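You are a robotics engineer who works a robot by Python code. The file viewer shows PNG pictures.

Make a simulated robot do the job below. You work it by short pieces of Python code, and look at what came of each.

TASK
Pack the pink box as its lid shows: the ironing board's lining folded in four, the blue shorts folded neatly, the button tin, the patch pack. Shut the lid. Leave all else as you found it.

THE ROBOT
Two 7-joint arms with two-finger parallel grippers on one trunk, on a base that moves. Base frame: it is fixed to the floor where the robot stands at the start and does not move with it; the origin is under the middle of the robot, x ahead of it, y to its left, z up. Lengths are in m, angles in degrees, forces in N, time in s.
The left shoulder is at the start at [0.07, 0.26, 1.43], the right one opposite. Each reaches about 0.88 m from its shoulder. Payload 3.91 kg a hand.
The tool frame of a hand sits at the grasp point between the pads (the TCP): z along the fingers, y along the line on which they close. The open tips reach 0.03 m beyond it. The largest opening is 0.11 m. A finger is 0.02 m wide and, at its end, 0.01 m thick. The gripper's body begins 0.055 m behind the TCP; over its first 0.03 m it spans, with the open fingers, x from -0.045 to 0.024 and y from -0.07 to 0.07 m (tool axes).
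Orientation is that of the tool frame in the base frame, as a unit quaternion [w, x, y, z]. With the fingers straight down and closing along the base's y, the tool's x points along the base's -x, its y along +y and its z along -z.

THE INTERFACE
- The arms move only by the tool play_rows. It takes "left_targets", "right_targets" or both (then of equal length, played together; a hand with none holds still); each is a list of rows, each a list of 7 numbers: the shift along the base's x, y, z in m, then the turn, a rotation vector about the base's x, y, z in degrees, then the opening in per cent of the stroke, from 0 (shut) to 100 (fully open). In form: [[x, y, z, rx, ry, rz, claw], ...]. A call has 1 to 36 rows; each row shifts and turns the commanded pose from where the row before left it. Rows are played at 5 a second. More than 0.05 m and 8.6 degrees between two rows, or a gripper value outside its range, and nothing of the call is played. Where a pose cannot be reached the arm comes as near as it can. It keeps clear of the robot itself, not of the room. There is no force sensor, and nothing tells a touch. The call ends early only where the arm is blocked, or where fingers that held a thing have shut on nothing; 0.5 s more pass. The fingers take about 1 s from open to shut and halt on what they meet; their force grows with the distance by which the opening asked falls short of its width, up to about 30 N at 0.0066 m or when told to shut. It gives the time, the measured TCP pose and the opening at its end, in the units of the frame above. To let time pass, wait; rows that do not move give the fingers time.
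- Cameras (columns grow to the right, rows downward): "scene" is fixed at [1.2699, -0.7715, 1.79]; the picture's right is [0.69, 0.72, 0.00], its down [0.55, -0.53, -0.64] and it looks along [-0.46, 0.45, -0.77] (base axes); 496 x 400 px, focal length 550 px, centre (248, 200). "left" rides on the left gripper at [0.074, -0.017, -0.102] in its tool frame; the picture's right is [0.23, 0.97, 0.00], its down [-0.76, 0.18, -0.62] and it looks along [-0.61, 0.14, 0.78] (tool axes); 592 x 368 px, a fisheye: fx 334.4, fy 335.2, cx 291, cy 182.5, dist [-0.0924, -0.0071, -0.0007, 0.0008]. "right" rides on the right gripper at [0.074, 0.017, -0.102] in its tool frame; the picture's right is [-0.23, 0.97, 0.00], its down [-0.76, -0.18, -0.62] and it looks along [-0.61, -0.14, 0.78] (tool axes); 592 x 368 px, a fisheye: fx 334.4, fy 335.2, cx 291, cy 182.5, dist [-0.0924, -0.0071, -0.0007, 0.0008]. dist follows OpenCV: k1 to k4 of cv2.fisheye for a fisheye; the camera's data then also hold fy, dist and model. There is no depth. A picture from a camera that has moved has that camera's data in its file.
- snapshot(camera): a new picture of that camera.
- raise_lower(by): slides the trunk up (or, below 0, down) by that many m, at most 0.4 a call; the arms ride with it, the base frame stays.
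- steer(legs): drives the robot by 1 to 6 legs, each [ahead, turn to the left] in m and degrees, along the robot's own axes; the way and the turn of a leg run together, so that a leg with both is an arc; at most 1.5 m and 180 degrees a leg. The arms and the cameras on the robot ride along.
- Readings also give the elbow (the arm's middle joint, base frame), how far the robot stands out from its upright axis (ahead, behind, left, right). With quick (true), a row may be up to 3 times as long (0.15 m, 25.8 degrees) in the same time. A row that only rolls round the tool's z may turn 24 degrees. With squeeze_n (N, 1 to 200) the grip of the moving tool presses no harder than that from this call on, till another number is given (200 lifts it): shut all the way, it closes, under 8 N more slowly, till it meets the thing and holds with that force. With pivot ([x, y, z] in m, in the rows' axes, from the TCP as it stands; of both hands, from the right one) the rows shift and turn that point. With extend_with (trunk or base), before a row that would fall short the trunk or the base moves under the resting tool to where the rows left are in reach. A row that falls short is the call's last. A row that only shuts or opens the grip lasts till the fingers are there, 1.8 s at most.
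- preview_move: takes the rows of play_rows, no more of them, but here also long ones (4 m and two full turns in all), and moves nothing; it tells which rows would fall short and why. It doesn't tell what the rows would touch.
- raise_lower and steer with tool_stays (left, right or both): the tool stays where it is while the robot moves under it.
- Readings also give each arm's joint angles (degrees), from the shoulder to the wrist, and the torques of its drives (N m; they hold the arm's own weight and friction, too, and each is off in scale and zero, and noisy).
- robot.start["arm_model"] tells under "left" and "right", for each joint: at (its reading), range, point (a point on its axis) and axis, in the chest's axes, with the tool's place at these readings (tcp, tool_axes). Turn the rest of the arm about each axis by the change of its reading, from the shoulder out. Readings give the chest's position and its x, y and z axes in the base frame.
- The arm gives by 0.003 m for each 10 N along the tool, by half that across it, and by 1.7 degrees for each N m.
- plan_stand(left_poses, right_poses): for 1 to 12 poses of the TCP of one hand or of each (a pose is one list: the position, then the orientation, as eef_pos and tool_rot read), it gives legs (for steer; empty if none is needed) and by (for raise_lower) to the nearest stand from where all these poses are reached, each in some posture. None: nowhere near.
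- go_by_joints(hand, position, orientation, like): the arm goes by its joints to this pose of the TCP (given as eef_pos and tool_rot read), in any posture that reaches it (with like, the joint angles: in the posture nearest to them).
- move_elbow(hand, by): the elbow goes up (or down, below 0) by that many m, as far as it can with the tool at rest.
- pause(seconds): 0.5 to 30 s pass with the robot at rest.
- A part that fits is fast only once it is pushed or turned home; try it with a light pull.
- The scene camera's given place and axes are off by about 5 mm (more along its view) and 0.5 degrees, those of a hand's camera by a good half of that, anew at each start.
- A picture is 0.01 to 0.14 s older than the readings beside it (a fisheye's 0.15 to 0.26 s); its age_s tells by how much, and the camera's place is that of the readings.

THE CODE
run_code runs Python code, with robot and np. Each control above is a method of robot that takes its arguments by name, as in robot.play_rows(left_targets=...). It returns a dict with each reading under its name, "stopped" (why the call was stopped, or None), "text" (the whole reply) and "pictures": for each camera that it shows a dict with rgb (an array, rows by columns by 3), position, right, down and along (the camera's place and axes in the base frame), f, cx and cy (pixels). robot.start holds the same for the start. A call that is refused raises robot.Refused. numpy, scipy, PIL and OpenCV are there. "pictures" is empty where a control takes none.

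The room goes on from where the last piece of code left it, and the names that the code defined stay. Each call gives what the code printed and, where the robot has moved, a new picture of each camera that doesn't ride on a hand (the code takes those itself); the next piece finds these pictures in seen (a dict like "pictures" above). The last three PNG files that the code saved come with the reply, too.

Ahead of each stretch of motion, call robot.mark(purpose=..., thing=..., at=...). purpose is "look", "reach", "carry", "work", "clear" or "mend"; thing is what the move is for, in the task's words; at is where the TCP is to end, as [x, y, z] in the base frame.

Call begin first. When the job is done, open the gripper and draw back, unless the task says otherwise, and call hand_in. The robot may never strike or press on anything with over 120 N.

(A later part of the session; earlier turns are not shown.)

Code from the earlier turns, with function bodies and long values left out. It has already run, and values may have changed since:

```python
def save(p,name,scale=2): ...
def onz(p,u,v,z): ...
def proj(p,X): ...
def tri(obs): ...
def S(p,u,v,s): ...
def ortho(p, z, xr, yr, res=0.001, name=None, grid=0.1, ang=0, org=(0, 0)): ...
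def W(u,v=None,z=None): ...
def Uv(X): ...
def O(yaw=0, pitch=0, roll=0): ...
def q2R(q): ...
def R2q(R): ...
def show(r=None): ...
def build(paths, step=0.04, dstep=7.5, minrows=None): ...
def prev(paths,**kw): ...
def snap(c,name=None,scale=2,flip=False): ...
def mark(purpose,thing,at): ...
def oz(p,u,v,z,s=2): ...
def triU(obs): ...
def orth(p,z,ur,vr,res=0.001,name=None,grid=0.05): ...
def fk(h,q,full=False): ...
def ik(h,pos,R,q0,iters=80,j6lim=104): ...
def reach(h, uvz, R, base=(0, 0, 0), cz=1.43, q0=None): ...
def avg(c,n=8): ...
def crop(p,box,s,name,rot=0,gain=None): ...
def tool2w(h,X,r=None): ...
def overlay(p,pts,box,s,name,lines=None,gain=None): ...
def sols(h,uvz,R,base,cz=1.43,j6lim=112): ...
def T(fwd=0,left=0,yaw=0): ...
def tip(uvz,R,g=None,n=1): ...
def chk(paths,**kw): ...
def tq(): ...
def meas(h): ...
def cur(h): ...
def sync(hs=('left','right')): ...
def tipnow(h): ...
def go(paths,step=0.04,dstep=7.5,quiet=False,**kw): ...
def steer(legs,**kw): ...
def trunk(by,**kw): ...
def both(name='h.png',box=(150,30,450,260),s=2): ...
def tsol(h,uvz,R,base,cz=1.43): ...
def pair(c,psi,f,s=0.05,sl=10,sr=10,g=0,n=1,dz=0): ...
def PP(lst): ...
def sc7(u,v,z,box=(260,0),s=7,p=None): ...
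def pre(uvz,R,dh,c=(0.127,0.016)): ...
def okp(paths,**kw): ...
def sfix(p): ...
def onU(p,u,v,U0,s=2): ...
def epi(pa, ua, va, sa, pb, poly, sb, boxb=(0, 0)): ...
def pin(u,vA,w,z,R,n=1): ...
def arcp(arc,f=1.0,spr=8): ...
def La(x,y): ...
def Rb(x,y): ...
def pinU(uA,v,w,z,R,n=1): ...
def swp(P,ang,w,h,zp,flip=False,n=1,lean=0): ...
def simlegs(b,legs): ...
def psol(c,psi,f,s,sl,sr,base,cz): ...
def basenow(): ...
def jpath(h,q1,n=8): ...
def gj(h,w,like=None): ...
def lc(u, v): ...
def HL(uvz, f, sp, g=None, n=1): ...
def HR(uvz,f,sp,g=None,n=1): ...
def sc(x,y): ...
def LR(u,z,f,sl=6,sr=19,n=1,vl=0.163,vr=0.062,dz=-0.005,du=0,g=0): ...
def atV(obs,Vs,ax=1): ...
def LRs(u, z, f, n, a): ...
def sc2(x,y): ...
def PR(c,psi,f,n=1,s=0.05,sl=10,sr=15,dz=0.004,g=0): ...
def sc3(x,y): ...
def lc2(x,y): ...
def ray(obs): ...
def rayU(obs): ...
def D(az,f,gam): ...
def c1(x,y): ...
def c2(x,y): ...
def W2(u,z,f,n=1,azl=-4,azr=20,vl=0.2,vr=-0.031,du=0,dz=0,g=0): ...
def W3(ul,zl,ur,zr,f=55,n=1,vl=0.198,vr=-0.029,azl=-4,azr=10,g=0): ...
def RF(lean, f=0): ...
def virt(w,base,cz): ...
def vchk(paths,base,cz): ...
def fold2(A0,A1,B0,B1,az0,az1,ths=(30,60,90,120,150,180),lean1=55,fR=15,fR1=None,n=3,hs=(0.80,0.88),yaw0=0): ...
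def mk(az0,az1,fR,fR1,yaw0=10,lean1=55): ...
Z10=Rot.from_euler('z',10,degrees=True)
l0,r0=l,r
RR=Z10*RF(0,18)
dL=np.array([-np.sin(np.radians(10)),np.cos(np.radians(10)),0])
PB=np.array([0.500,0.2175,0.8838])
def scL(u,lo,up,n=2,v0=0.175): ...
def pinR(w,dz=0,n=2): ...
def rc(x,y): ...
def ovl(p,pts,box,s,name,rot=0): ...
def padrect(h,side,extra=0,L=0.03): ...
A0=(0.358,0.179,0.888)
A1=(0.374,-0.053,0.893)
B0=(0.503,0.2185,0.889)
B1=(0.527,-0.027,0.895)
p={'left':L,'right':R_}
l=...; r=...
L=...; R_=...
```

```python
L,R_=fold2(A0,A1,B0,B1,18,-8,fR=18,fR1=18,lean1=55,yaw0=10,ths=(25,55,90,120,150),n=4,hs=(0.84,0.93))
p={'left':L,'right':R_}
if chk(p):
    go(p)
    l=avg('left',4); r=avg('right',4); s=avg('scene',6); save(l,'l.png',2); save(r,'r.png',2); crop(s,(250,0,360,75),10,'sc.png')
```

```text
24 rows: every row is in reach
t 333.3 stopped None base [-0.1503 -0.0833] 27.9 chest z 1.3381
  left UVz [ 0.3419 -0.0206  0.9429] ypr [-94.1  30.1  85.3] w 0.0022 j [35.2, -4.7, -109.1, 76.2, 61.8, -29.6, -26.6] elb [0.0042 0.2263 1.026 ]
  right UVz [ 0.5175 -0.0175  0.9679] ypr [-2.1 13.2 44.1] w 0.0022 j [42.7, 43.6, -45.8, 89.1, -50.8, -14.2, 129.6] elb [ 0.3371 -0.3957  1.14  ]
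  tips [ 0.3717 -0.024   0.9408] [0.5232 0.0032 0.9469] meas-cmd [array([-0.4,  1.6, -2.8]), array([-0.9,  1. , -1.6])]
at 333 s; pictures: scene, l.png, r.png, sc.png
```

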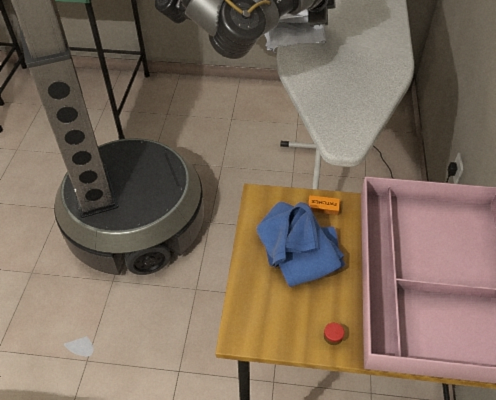

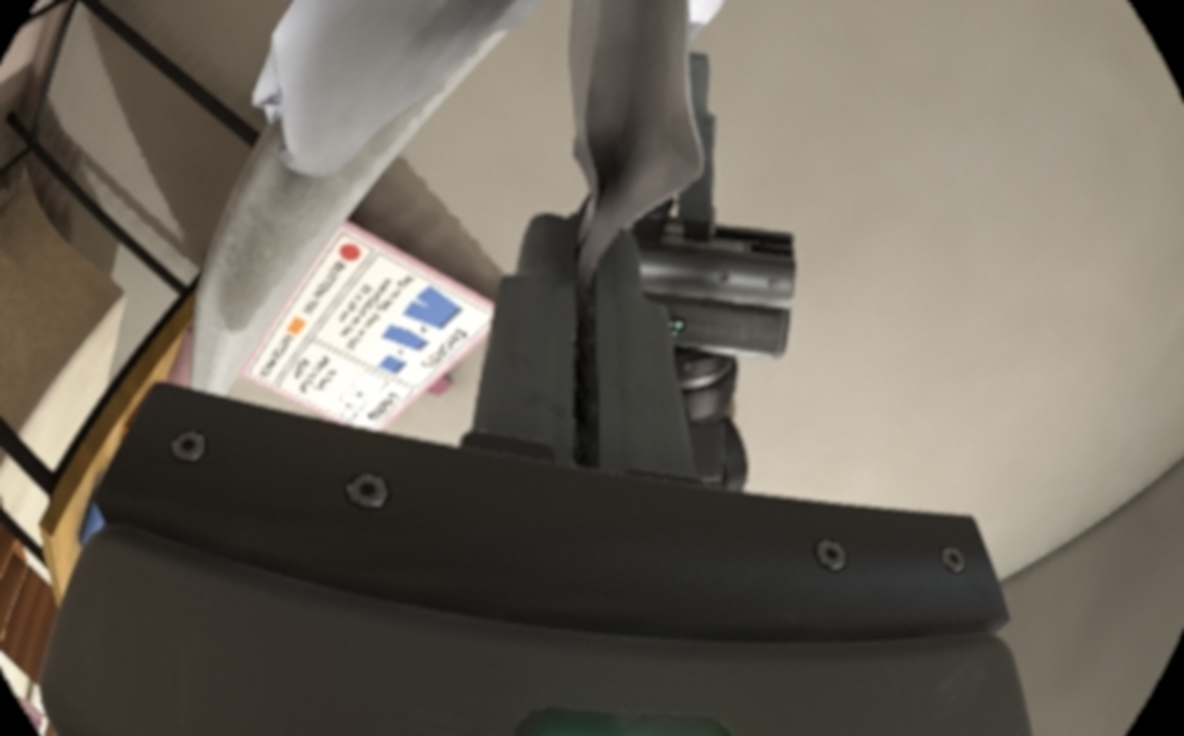

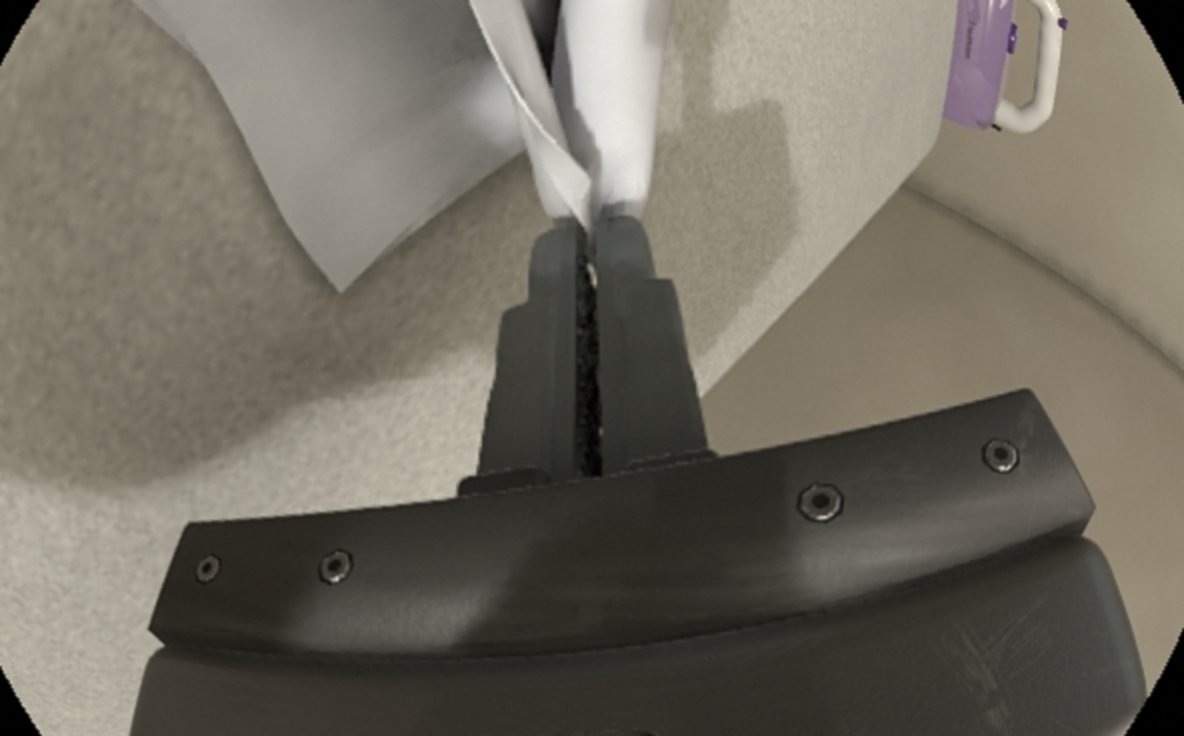

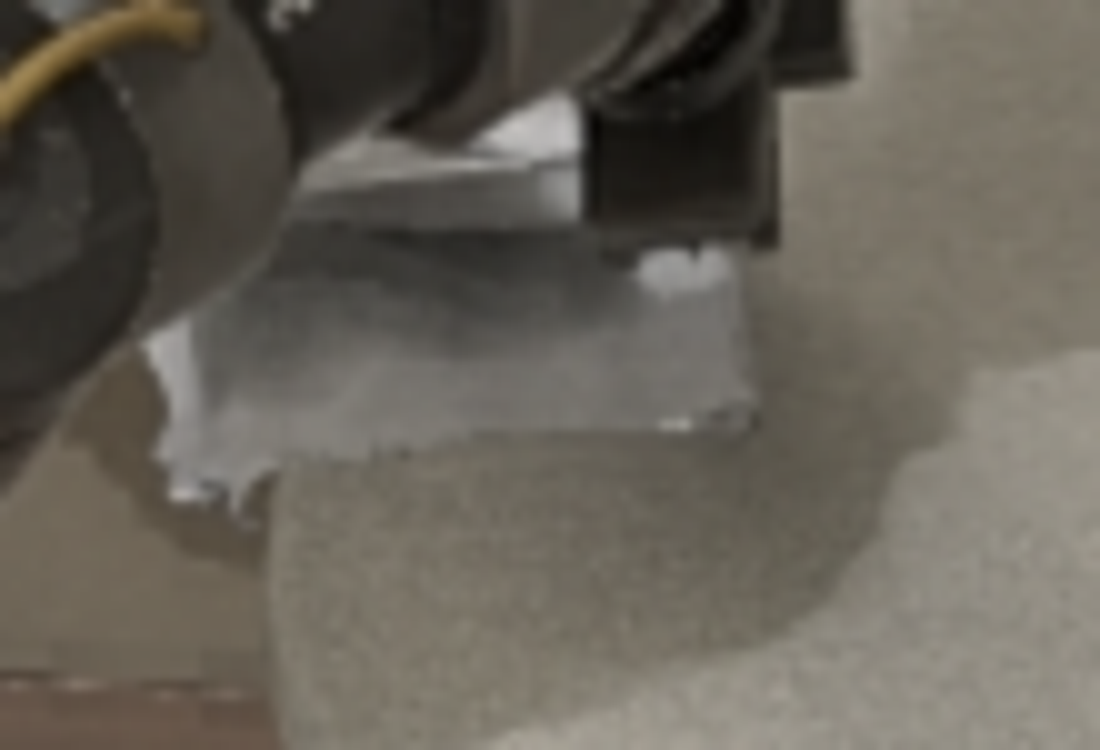

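```python
print('far corner',oz(r,342,292,0.886),triU([S(r,342,292,2),(sfix(s),250+752/10-0.5,412/10-0.5)]))
print('right edge',oz(r,205,62,0.883),oz(r,135,0,0.883),'far edge',oz(r,520,155,0.885))
sf=sfix(s)
for a,b in[((172,498),(257,102)),((165,462),(280,32)),((240,518),(290,165))]:
    print(triU([(sf,250+a[0]/10-0.5,a[1]/10-0.5),S(l,*b,2)]))
crop(l,(100,0,280,110),6,'a.png',rot=120)
crop(r0,(420,10,500,120),9,'b.png',rot=-90)
```

```text
far corner [ 0.5396 -0.0348  0.886 ] (array([ 0.5357, -0.0366,  0.8859]), [0.0035, 0.0035])
right edge [ 0.4583 -0.0456  0.883 ] [ 0.4327 -0.0574  0.883 ] far edge [0.5332 0.0362 0.885 ]
(array([ 0.3713, -0.0483,  0.8527]), [0.0034, 0.0034])
(array([ 0.3671, -0.0265,  0.8498]), [0.0032, 0.0032])
(array([ 0.3927, -0.0737,  0.8654]), [0.0036, 0.0036])
at 333 s; pictures: a.png, b.png
```

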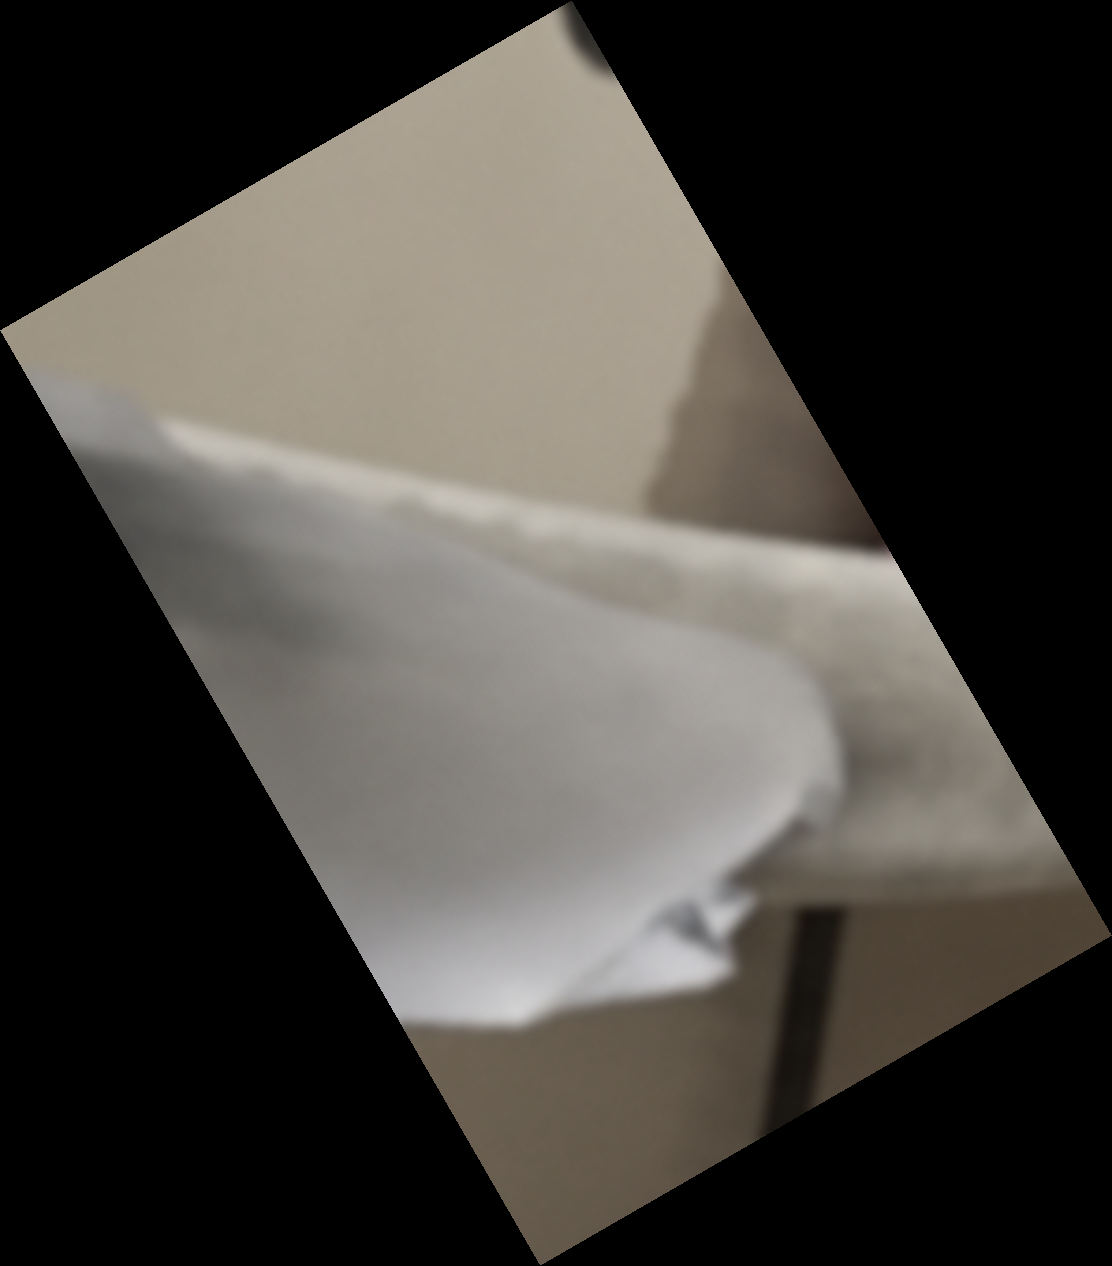

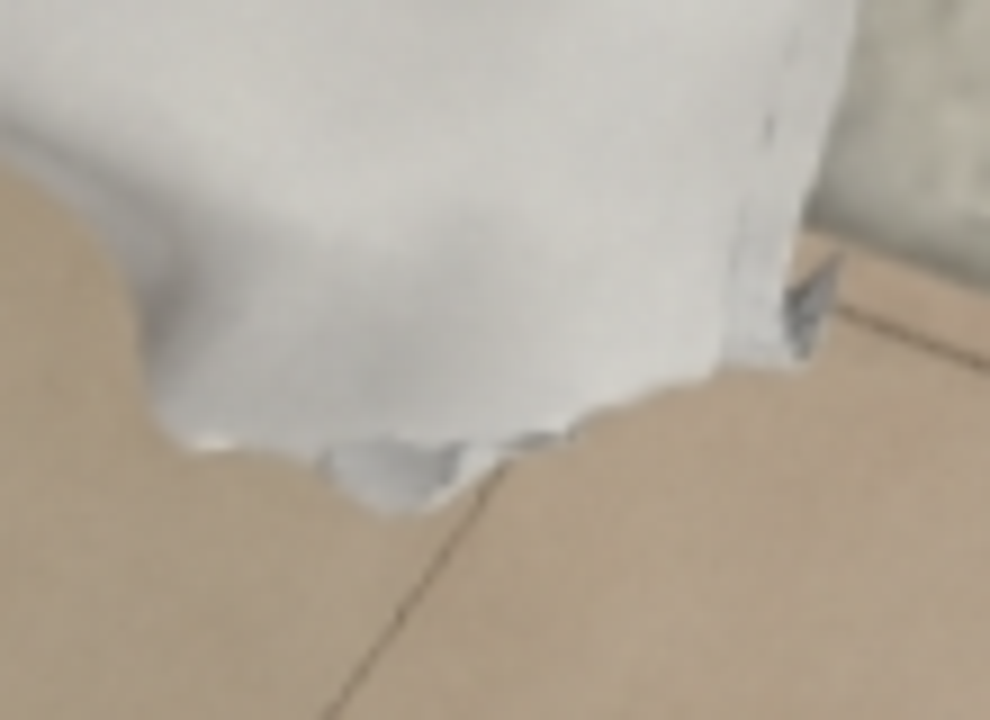

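```python
mark('work',"ironing board's lining",(0.348,-0.046,0.895))
p={'left':[tip((0.376,-0.042,0.918),D(-7,86,-78),0,2),tip((0.379,-0.051,0.897),D(-7,86,-88),0,3)],
   'right':[tip((0.528,-0.011,0.92),Z10*RF(46,16),0,2),tip((0.532,-0.020,0.896),Z10*RF(48,15),0,3)]}
if chk(p):
    go(p)
    l=avg('left',4); r=avg('right',4); s=avg('scene',6); save(l,'l.png',2); save(r,'r.png',2); crop(s,(250,0,360,75),10,'sc.png')
```

```text
6 rows: every row is in reach
t 335.0 stopped None base [-0.1503 -0.0833] 27.9 chest z 1.3389
  left UVz [ 0.3493 -0.0472  0.897 ] ypr [-96.8   1.9  86. ] w 0.0022 j [34.0, -11.8, -116.8, 58.3, 61.4, -27.9, -41.4] elb [0.0108 0.1793 1.029 ]
  right UVz [ 0.5271 -0.0417  0.9138] ypr [-1.3 10.1 48.7] w 0.0022 j [38.1, 42.9, -45.5, 77.3, -45.6, -1.3, 119.4] elb [ 0.3219 -0.4     1.123 ]
  tips [ 0.379  -0.0508  0.8949] [ 0.5311 -0.0192  0.8943] meas-cmd [array([-0. ,  0.2, -2.1]), array([-1. ,  0.9, -1.6])]
at 335 s; pictures: scene, l.png, r.png, sc.png
```

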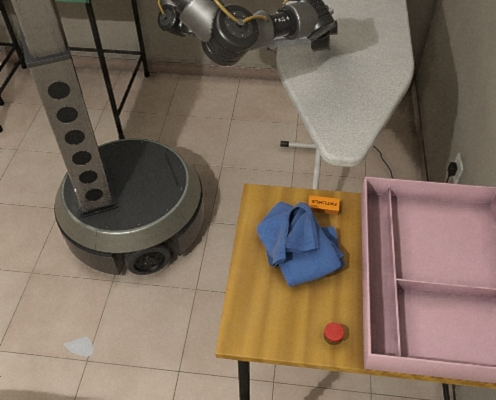

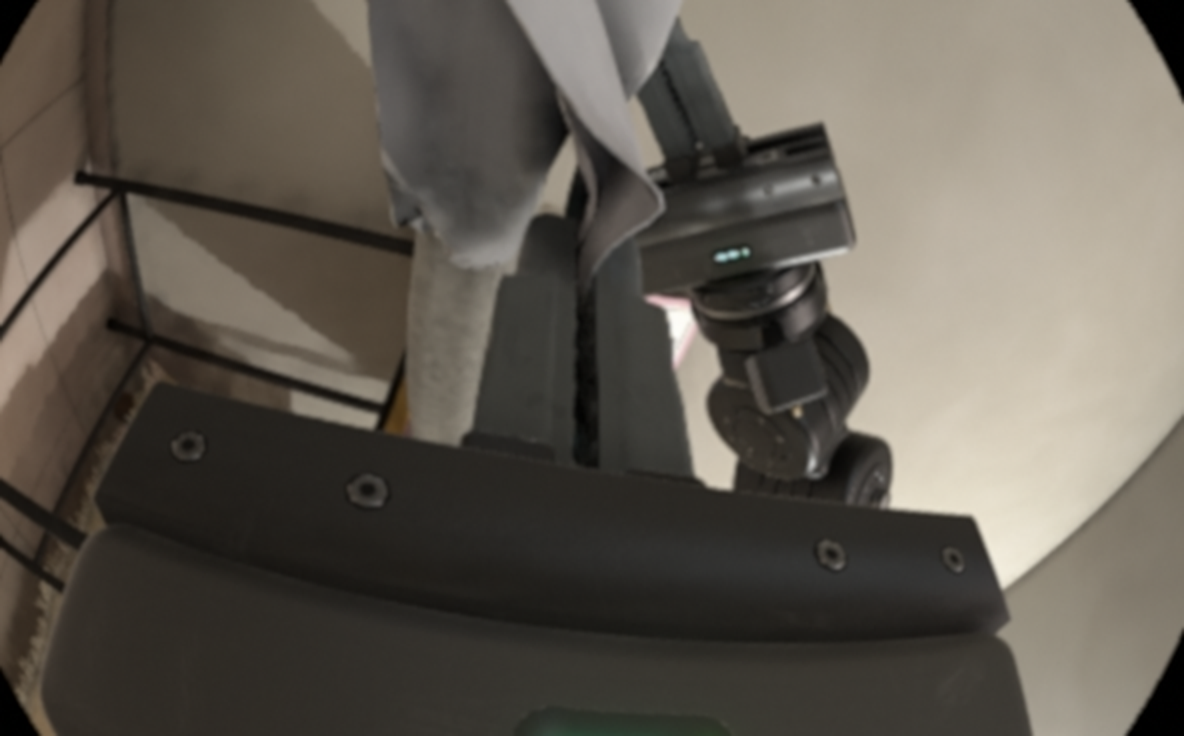

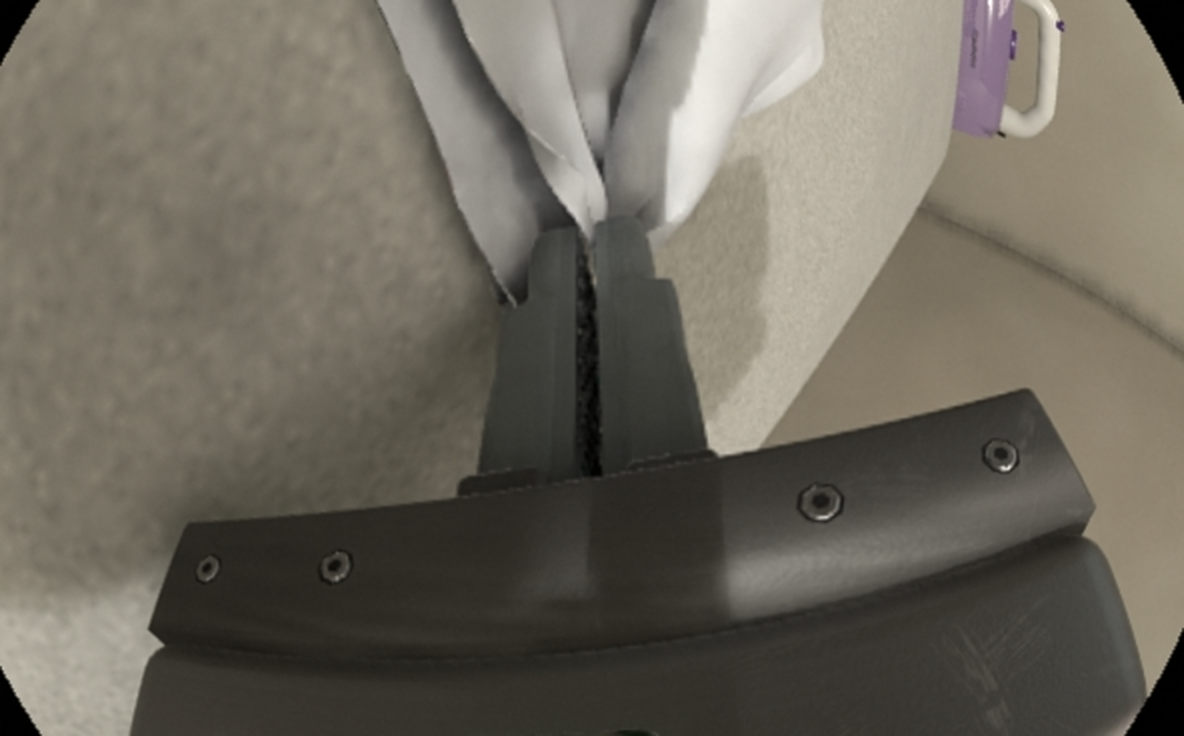

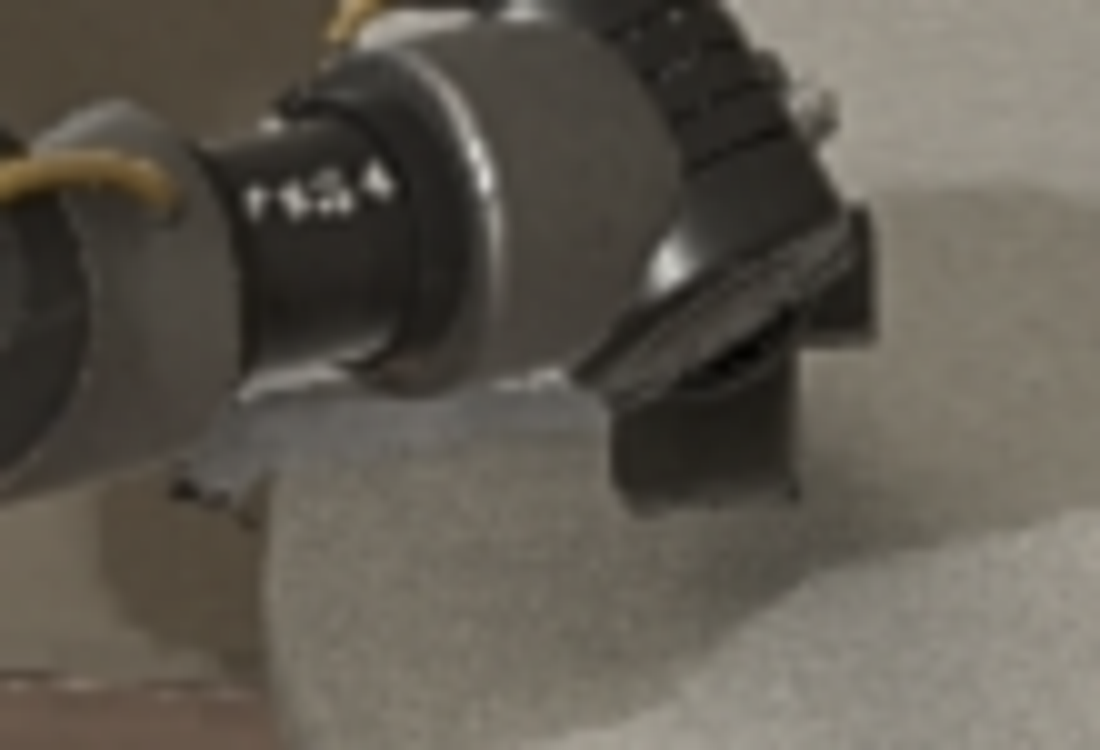

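```python
p={'left':[tip((0.374,-0.055,0.895),D(-7,86,-88),0,3),tip((0.374,-0.055,0.895),D(-7,86,-88),0,3),tip((0.374,-0.055,0.895),D(-7,86,-88),0,2),tip((0.374,-0.055,0.897),D(-7,84,-88),20,3),tip((0.36,-0.052,0.885),D(-7,80,-88),30,2),tip((0.325,-0.04,0.88),D(-7,80,-88),40,2)],
   'right':[tip((0.533,-0.030,0.894),Z10*RF(48,15),0,3),tip((0.533,-0.030,0.899),Z10*RF(48,15),18,3),tip((0.535,-0.048,0.905),Z10*RF(48,15),22,2),tip((0.535,-0.075,0.93),Z10*RF(46,15),25,3),tip((0.53,-0.085,0.945),Z10*RF(44,15),25,2),tip((0.525,-0.09,0.96),Z10*RF(42,15),25,2)]}
mark('clear',"ironing board's lining",(0.30,-0.037,0.885))
if chk(p):
    go(p)
    l=avg('left',4); r=avg('right',4); s=avg('scene',6); save(l,'l.png',2); save(r,'r.png',2); crop(s,(250,0,360,75),10,'sc.png')
```

```text
15 rows: every row is in reach
t 338.5 stopped None base [-0.1503 -0.0833] 27.9 chest z 1.3384
  left UVz [ 0.2992 -0.0317  0.8842] ypr [-96.7   2.2  80.3] w 0.0444 j [34.1, -5.7, -120.0, 72.2, 65.8, -34.7, -48.3] elb [-0.0035  0.217   1.02  ]
  right UVz [ 0.5199 -0.1098  0.9802] ypr [ 0.1 11.1 42.8] w 0.0281 j [40.0, 54.8, -43.3, 91.6, -54.0, -3.5, 129.0] elb [ 0.3228 -0.4617  1.172 ]
  tips [ 0.3286 -0.0354  0.8792] [ 0.5241 -0.0894  0.9586] meas-cmd [array([ 3.6,  4.7, -1. ]), array([-0.8,  0.6, -1.3])]
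at 339 s; pictures: scene, l.png, r.png, sc.png
```

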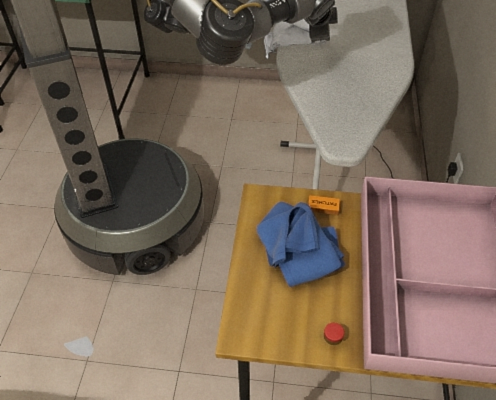

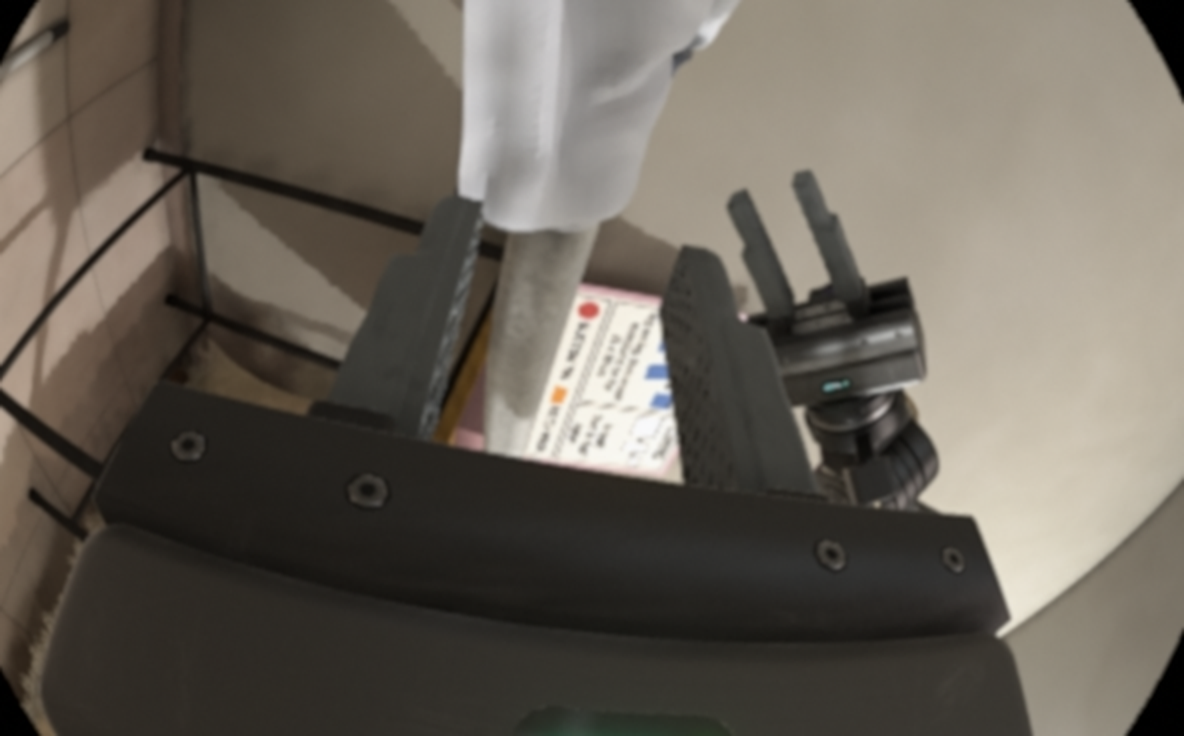

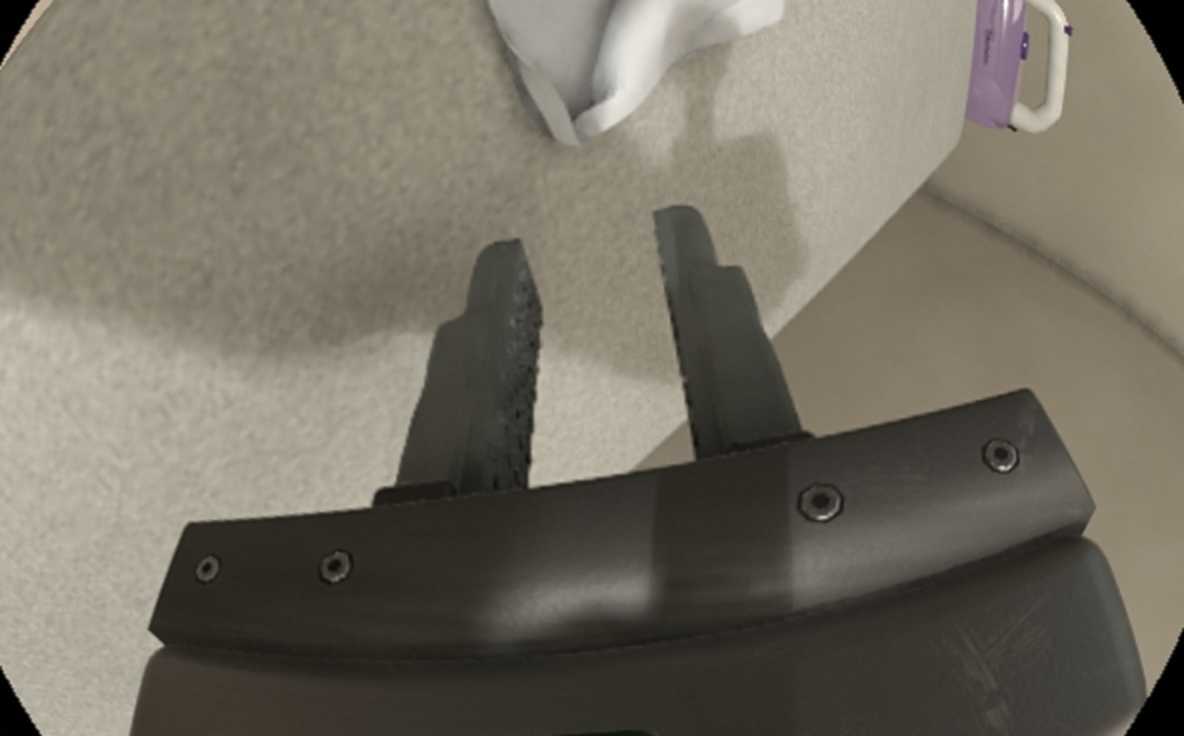

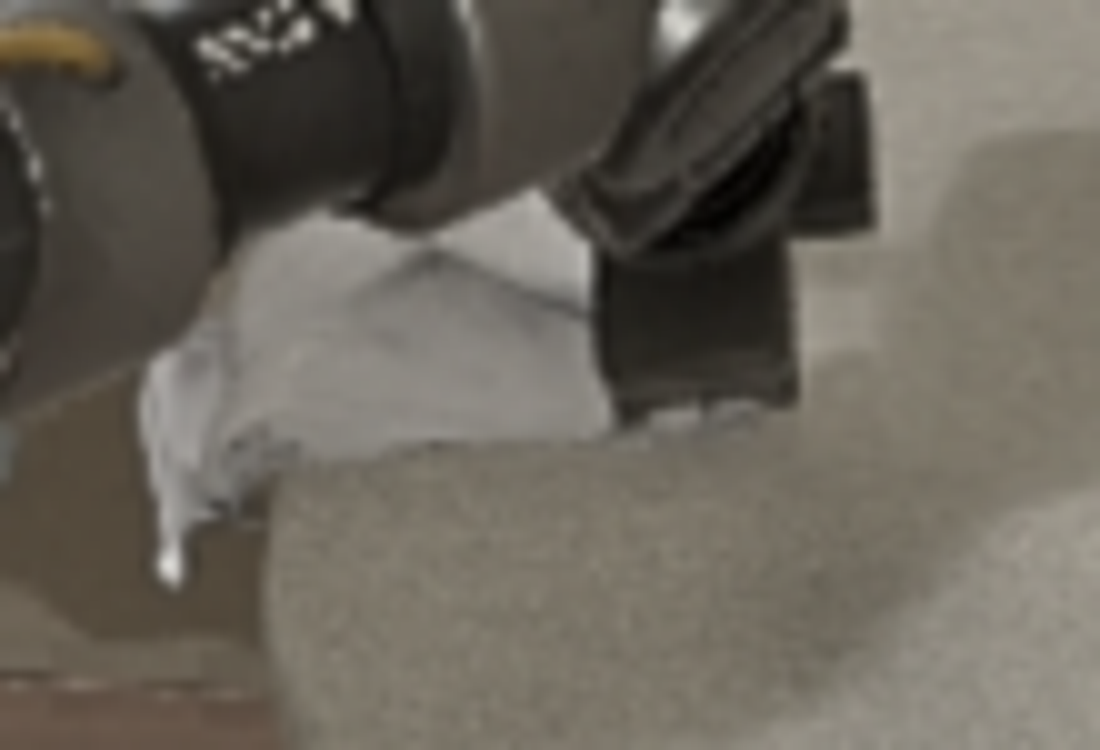

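```python
mark('reach',"ironing board's lining",(0.37,-0.06,1.0))
p={'left':[tip((0.335,0.02,0.91),D(-7,70,-90),50),tip((0.37,0.075,0.95),D(-8,52,-90),70)],
   'right':[tip((0.48,-0.08,0.98),D(60,48,60),40),tip((0.41,-0.06,0.975),D(28,48,90),70)]}
if chk(p):
    go(p)
    l=avg('left',4); r=avg('right',4); s=avg('scene',6); save(l,'l.png',2); save(r,'r.png',2); crop(s,(250,0,360,75),10,'sc.png')
```

```text
21 rows: right hand would fall short: row 21 (row 21: the arm can't take that pose from this posture; short by 0.007 m and 2.0 degrees; another posture of the arm reaches the last pose; with extend_with the robot looks for a place from which the rows are in reach)
at 339 s; pictures: scene
```

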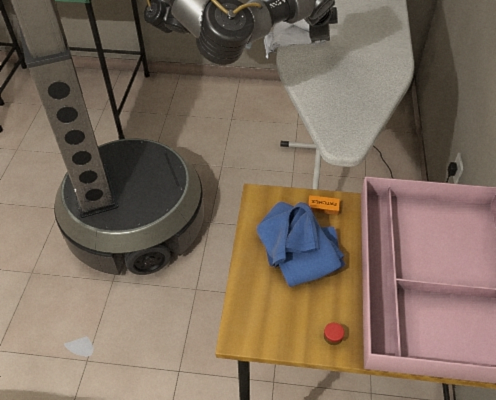

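```python
b,cz=basenow()
for w in[tip((0.41,-0.06,0.975),D(28,48,90)),tip((0.34,-0.06,0.88),D(20,86,90)),tip((0.38,-0.05,0.88),D(20,86,90))]:
    print(sols('right',w[0],w[1],b,cz)[::2])
for mid,end in[(D(60,50,0),D(30,55,90)),(D(60,50,0),D(35,50,90)),(D(50,55,0),D(25,60,90)),(D(70,50,10),D(40,50,90))]:
    p={'left':[tip((0.335,0.02,0.91),D(-7,70,-90),50),tip((0.37,0.075,0.95),D(-8,52,-90),70),tip((0.33,0.05,0.88),D(-8,86,-90),70)],
   'right':[tip((0.48,-0.08,0.98),mid,40),tip((0.41,-0.06,0.975),end,70),tip((0.33,-0.065,0.88),D(20,86,90),70)]}
    print(okp(p)[1][:200])
```

```text
[([4, -2, 14, 130, -72, -81, -30], [0.08, -0.25, 0.96]), ([2, 21, -14, 131, -23, -80, -43], [0.13, -0.37, 0.98]), ([3, 24, -19, 131, -14, -80, -46], [0.14, -0.39, 0.99]), ([20, 41, -58, 131, 39, -80, -62], [0.24, -0.43, 1.06])]
[([-2, 22, -68, 98, 76, -6, -76], [0.08, -0.38, 0.98]), ([-27, -11, -4, 104, 7, 10, -100], [-0.12, -0.28, 0.99])]
[([-20, -3, -13, 100, 20, 6, -94], [-0.07, -0.3, 0.97]), ([5, 23, -72, 94, 77, -12, -71], [0.13, -0.37, 0.98])]
every row is in reach
right hand would fall short: row 21, 22 (row 21: the arm can't take that pose from this posture; short by 0.021 m and 6.0 degrees; another posture of the arm reaches the last pose; with extend_with th
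every row is in reach
every row is in reach
at 339 s; pictures: scene
```

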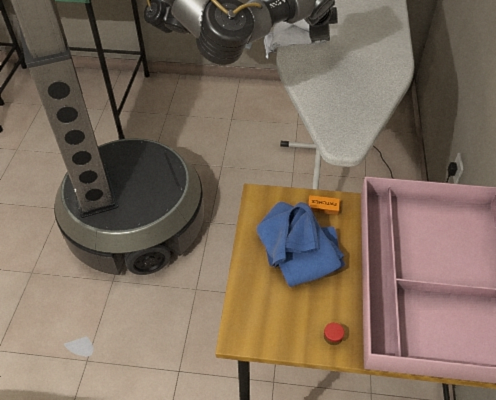

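```python
p={'left':[tip((0.335,0.02,0.91),D(-7,70,-90),50),tip((0.37,0.075,0.95),D(-8,52,-90),70)],
   'right':[tip((0.48,-0.08,0.98),D(60,50,0),40),tip((0.41,-0.06,0.975),D(30,55,90),70)]}
go(p)
l=avg('left',4); r=avg('right',4); s=avg('scene',6); save(l,'l.png',2); save(r,'r.png',2); crop(s,(250,0,360,75),10,'sc.png')
```

```text
t 343.9 stopped None base [-0.1504 -0.0833] 27.9 chest z 1.3392
  left UVz [0.3504 0.0825 0.9681] ypr [-98.    0.4  52.4] w 0.0773 j [45.9, 11.5, -80.0, 100.8, -12.3, -61.4, -20.6] elb [0.0137 0.3507 1.081 ]
  right UVz [ 0.3876 -0.0713  0.9914] ypr [119.9   0.  -54.9] w 0.0773 j [10.4, 35.5, -53.7, 130.7, 54.7, -68.1, -85.1] elb [ 0.1951 -0.4184  1.025 ]
  tips [0.3739 0.0791 0.9498] [ 0.4089 -0.0591  0.9742] meas-cmd [array([ 3.8,  4.2, -0.4]), array([-1.1,  1. , -0.8])]
at 344 s; pictures: scene, l.png, r.png, sc.png
```

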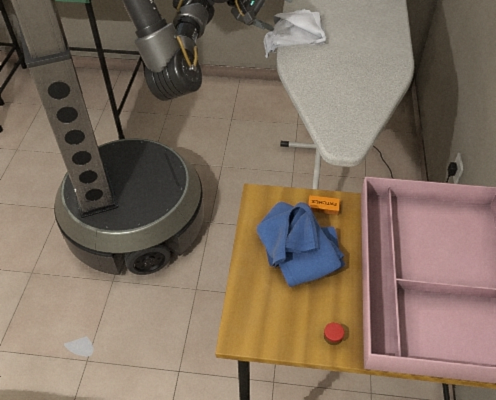

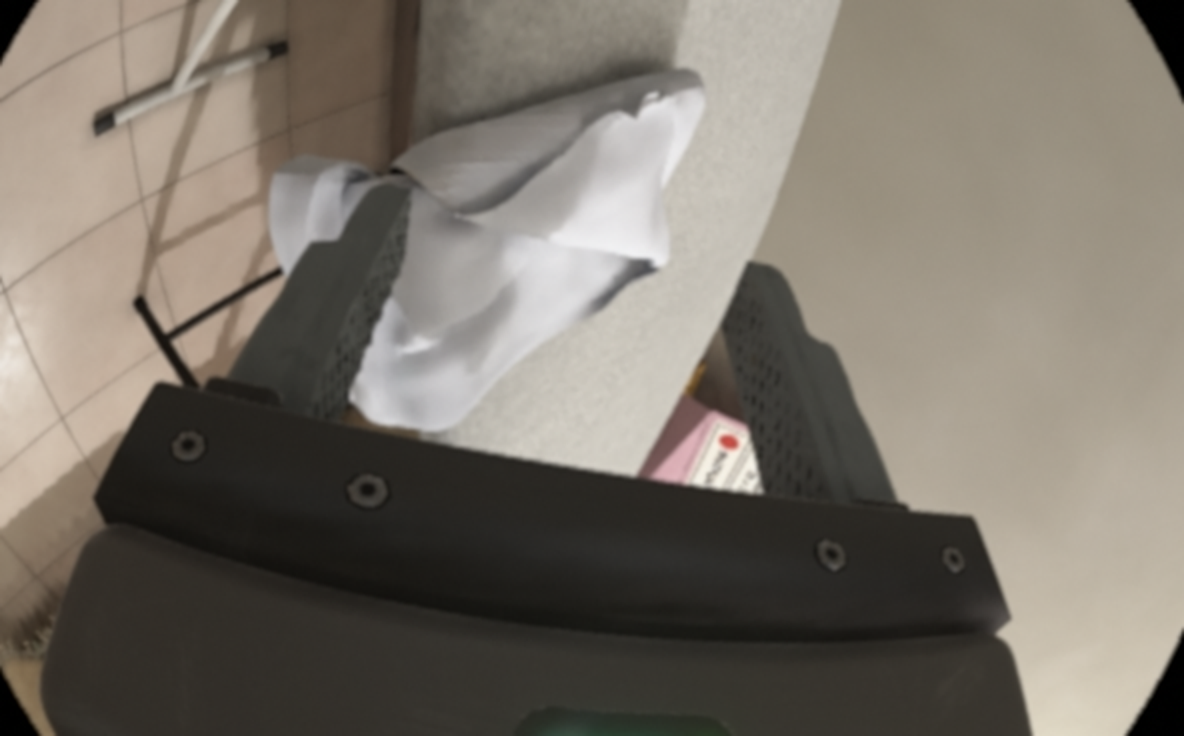

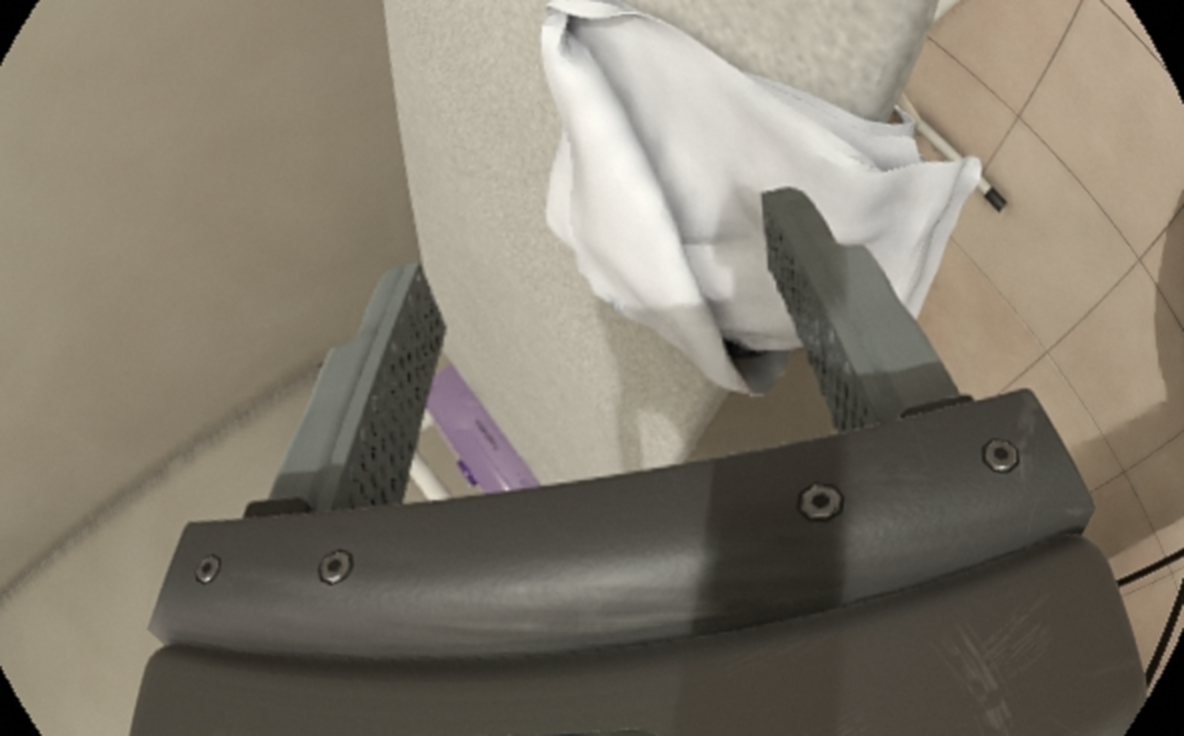

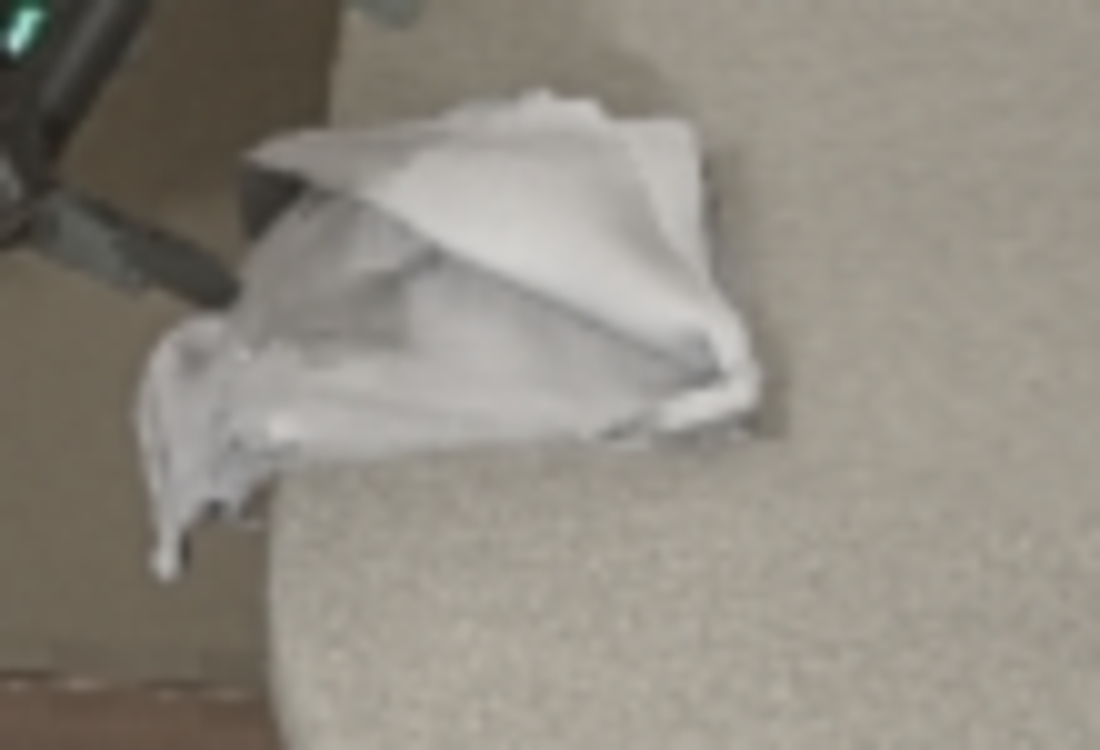

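```python
l=avg('left',8); r=avg('right',8)
crop(l,(120,20,370,230),5,'a.png',rot=90,gain=(60,250)); crop(r,(260,0,510,210),5,'b.png',rot=-90,gain=(60,255))
orth(r,0.885,(0.30,0.60),(-0.12,0.16),0.0004,'or.png')
```

```text
at 344 s; pictures: a.png, b.png, or.png
```

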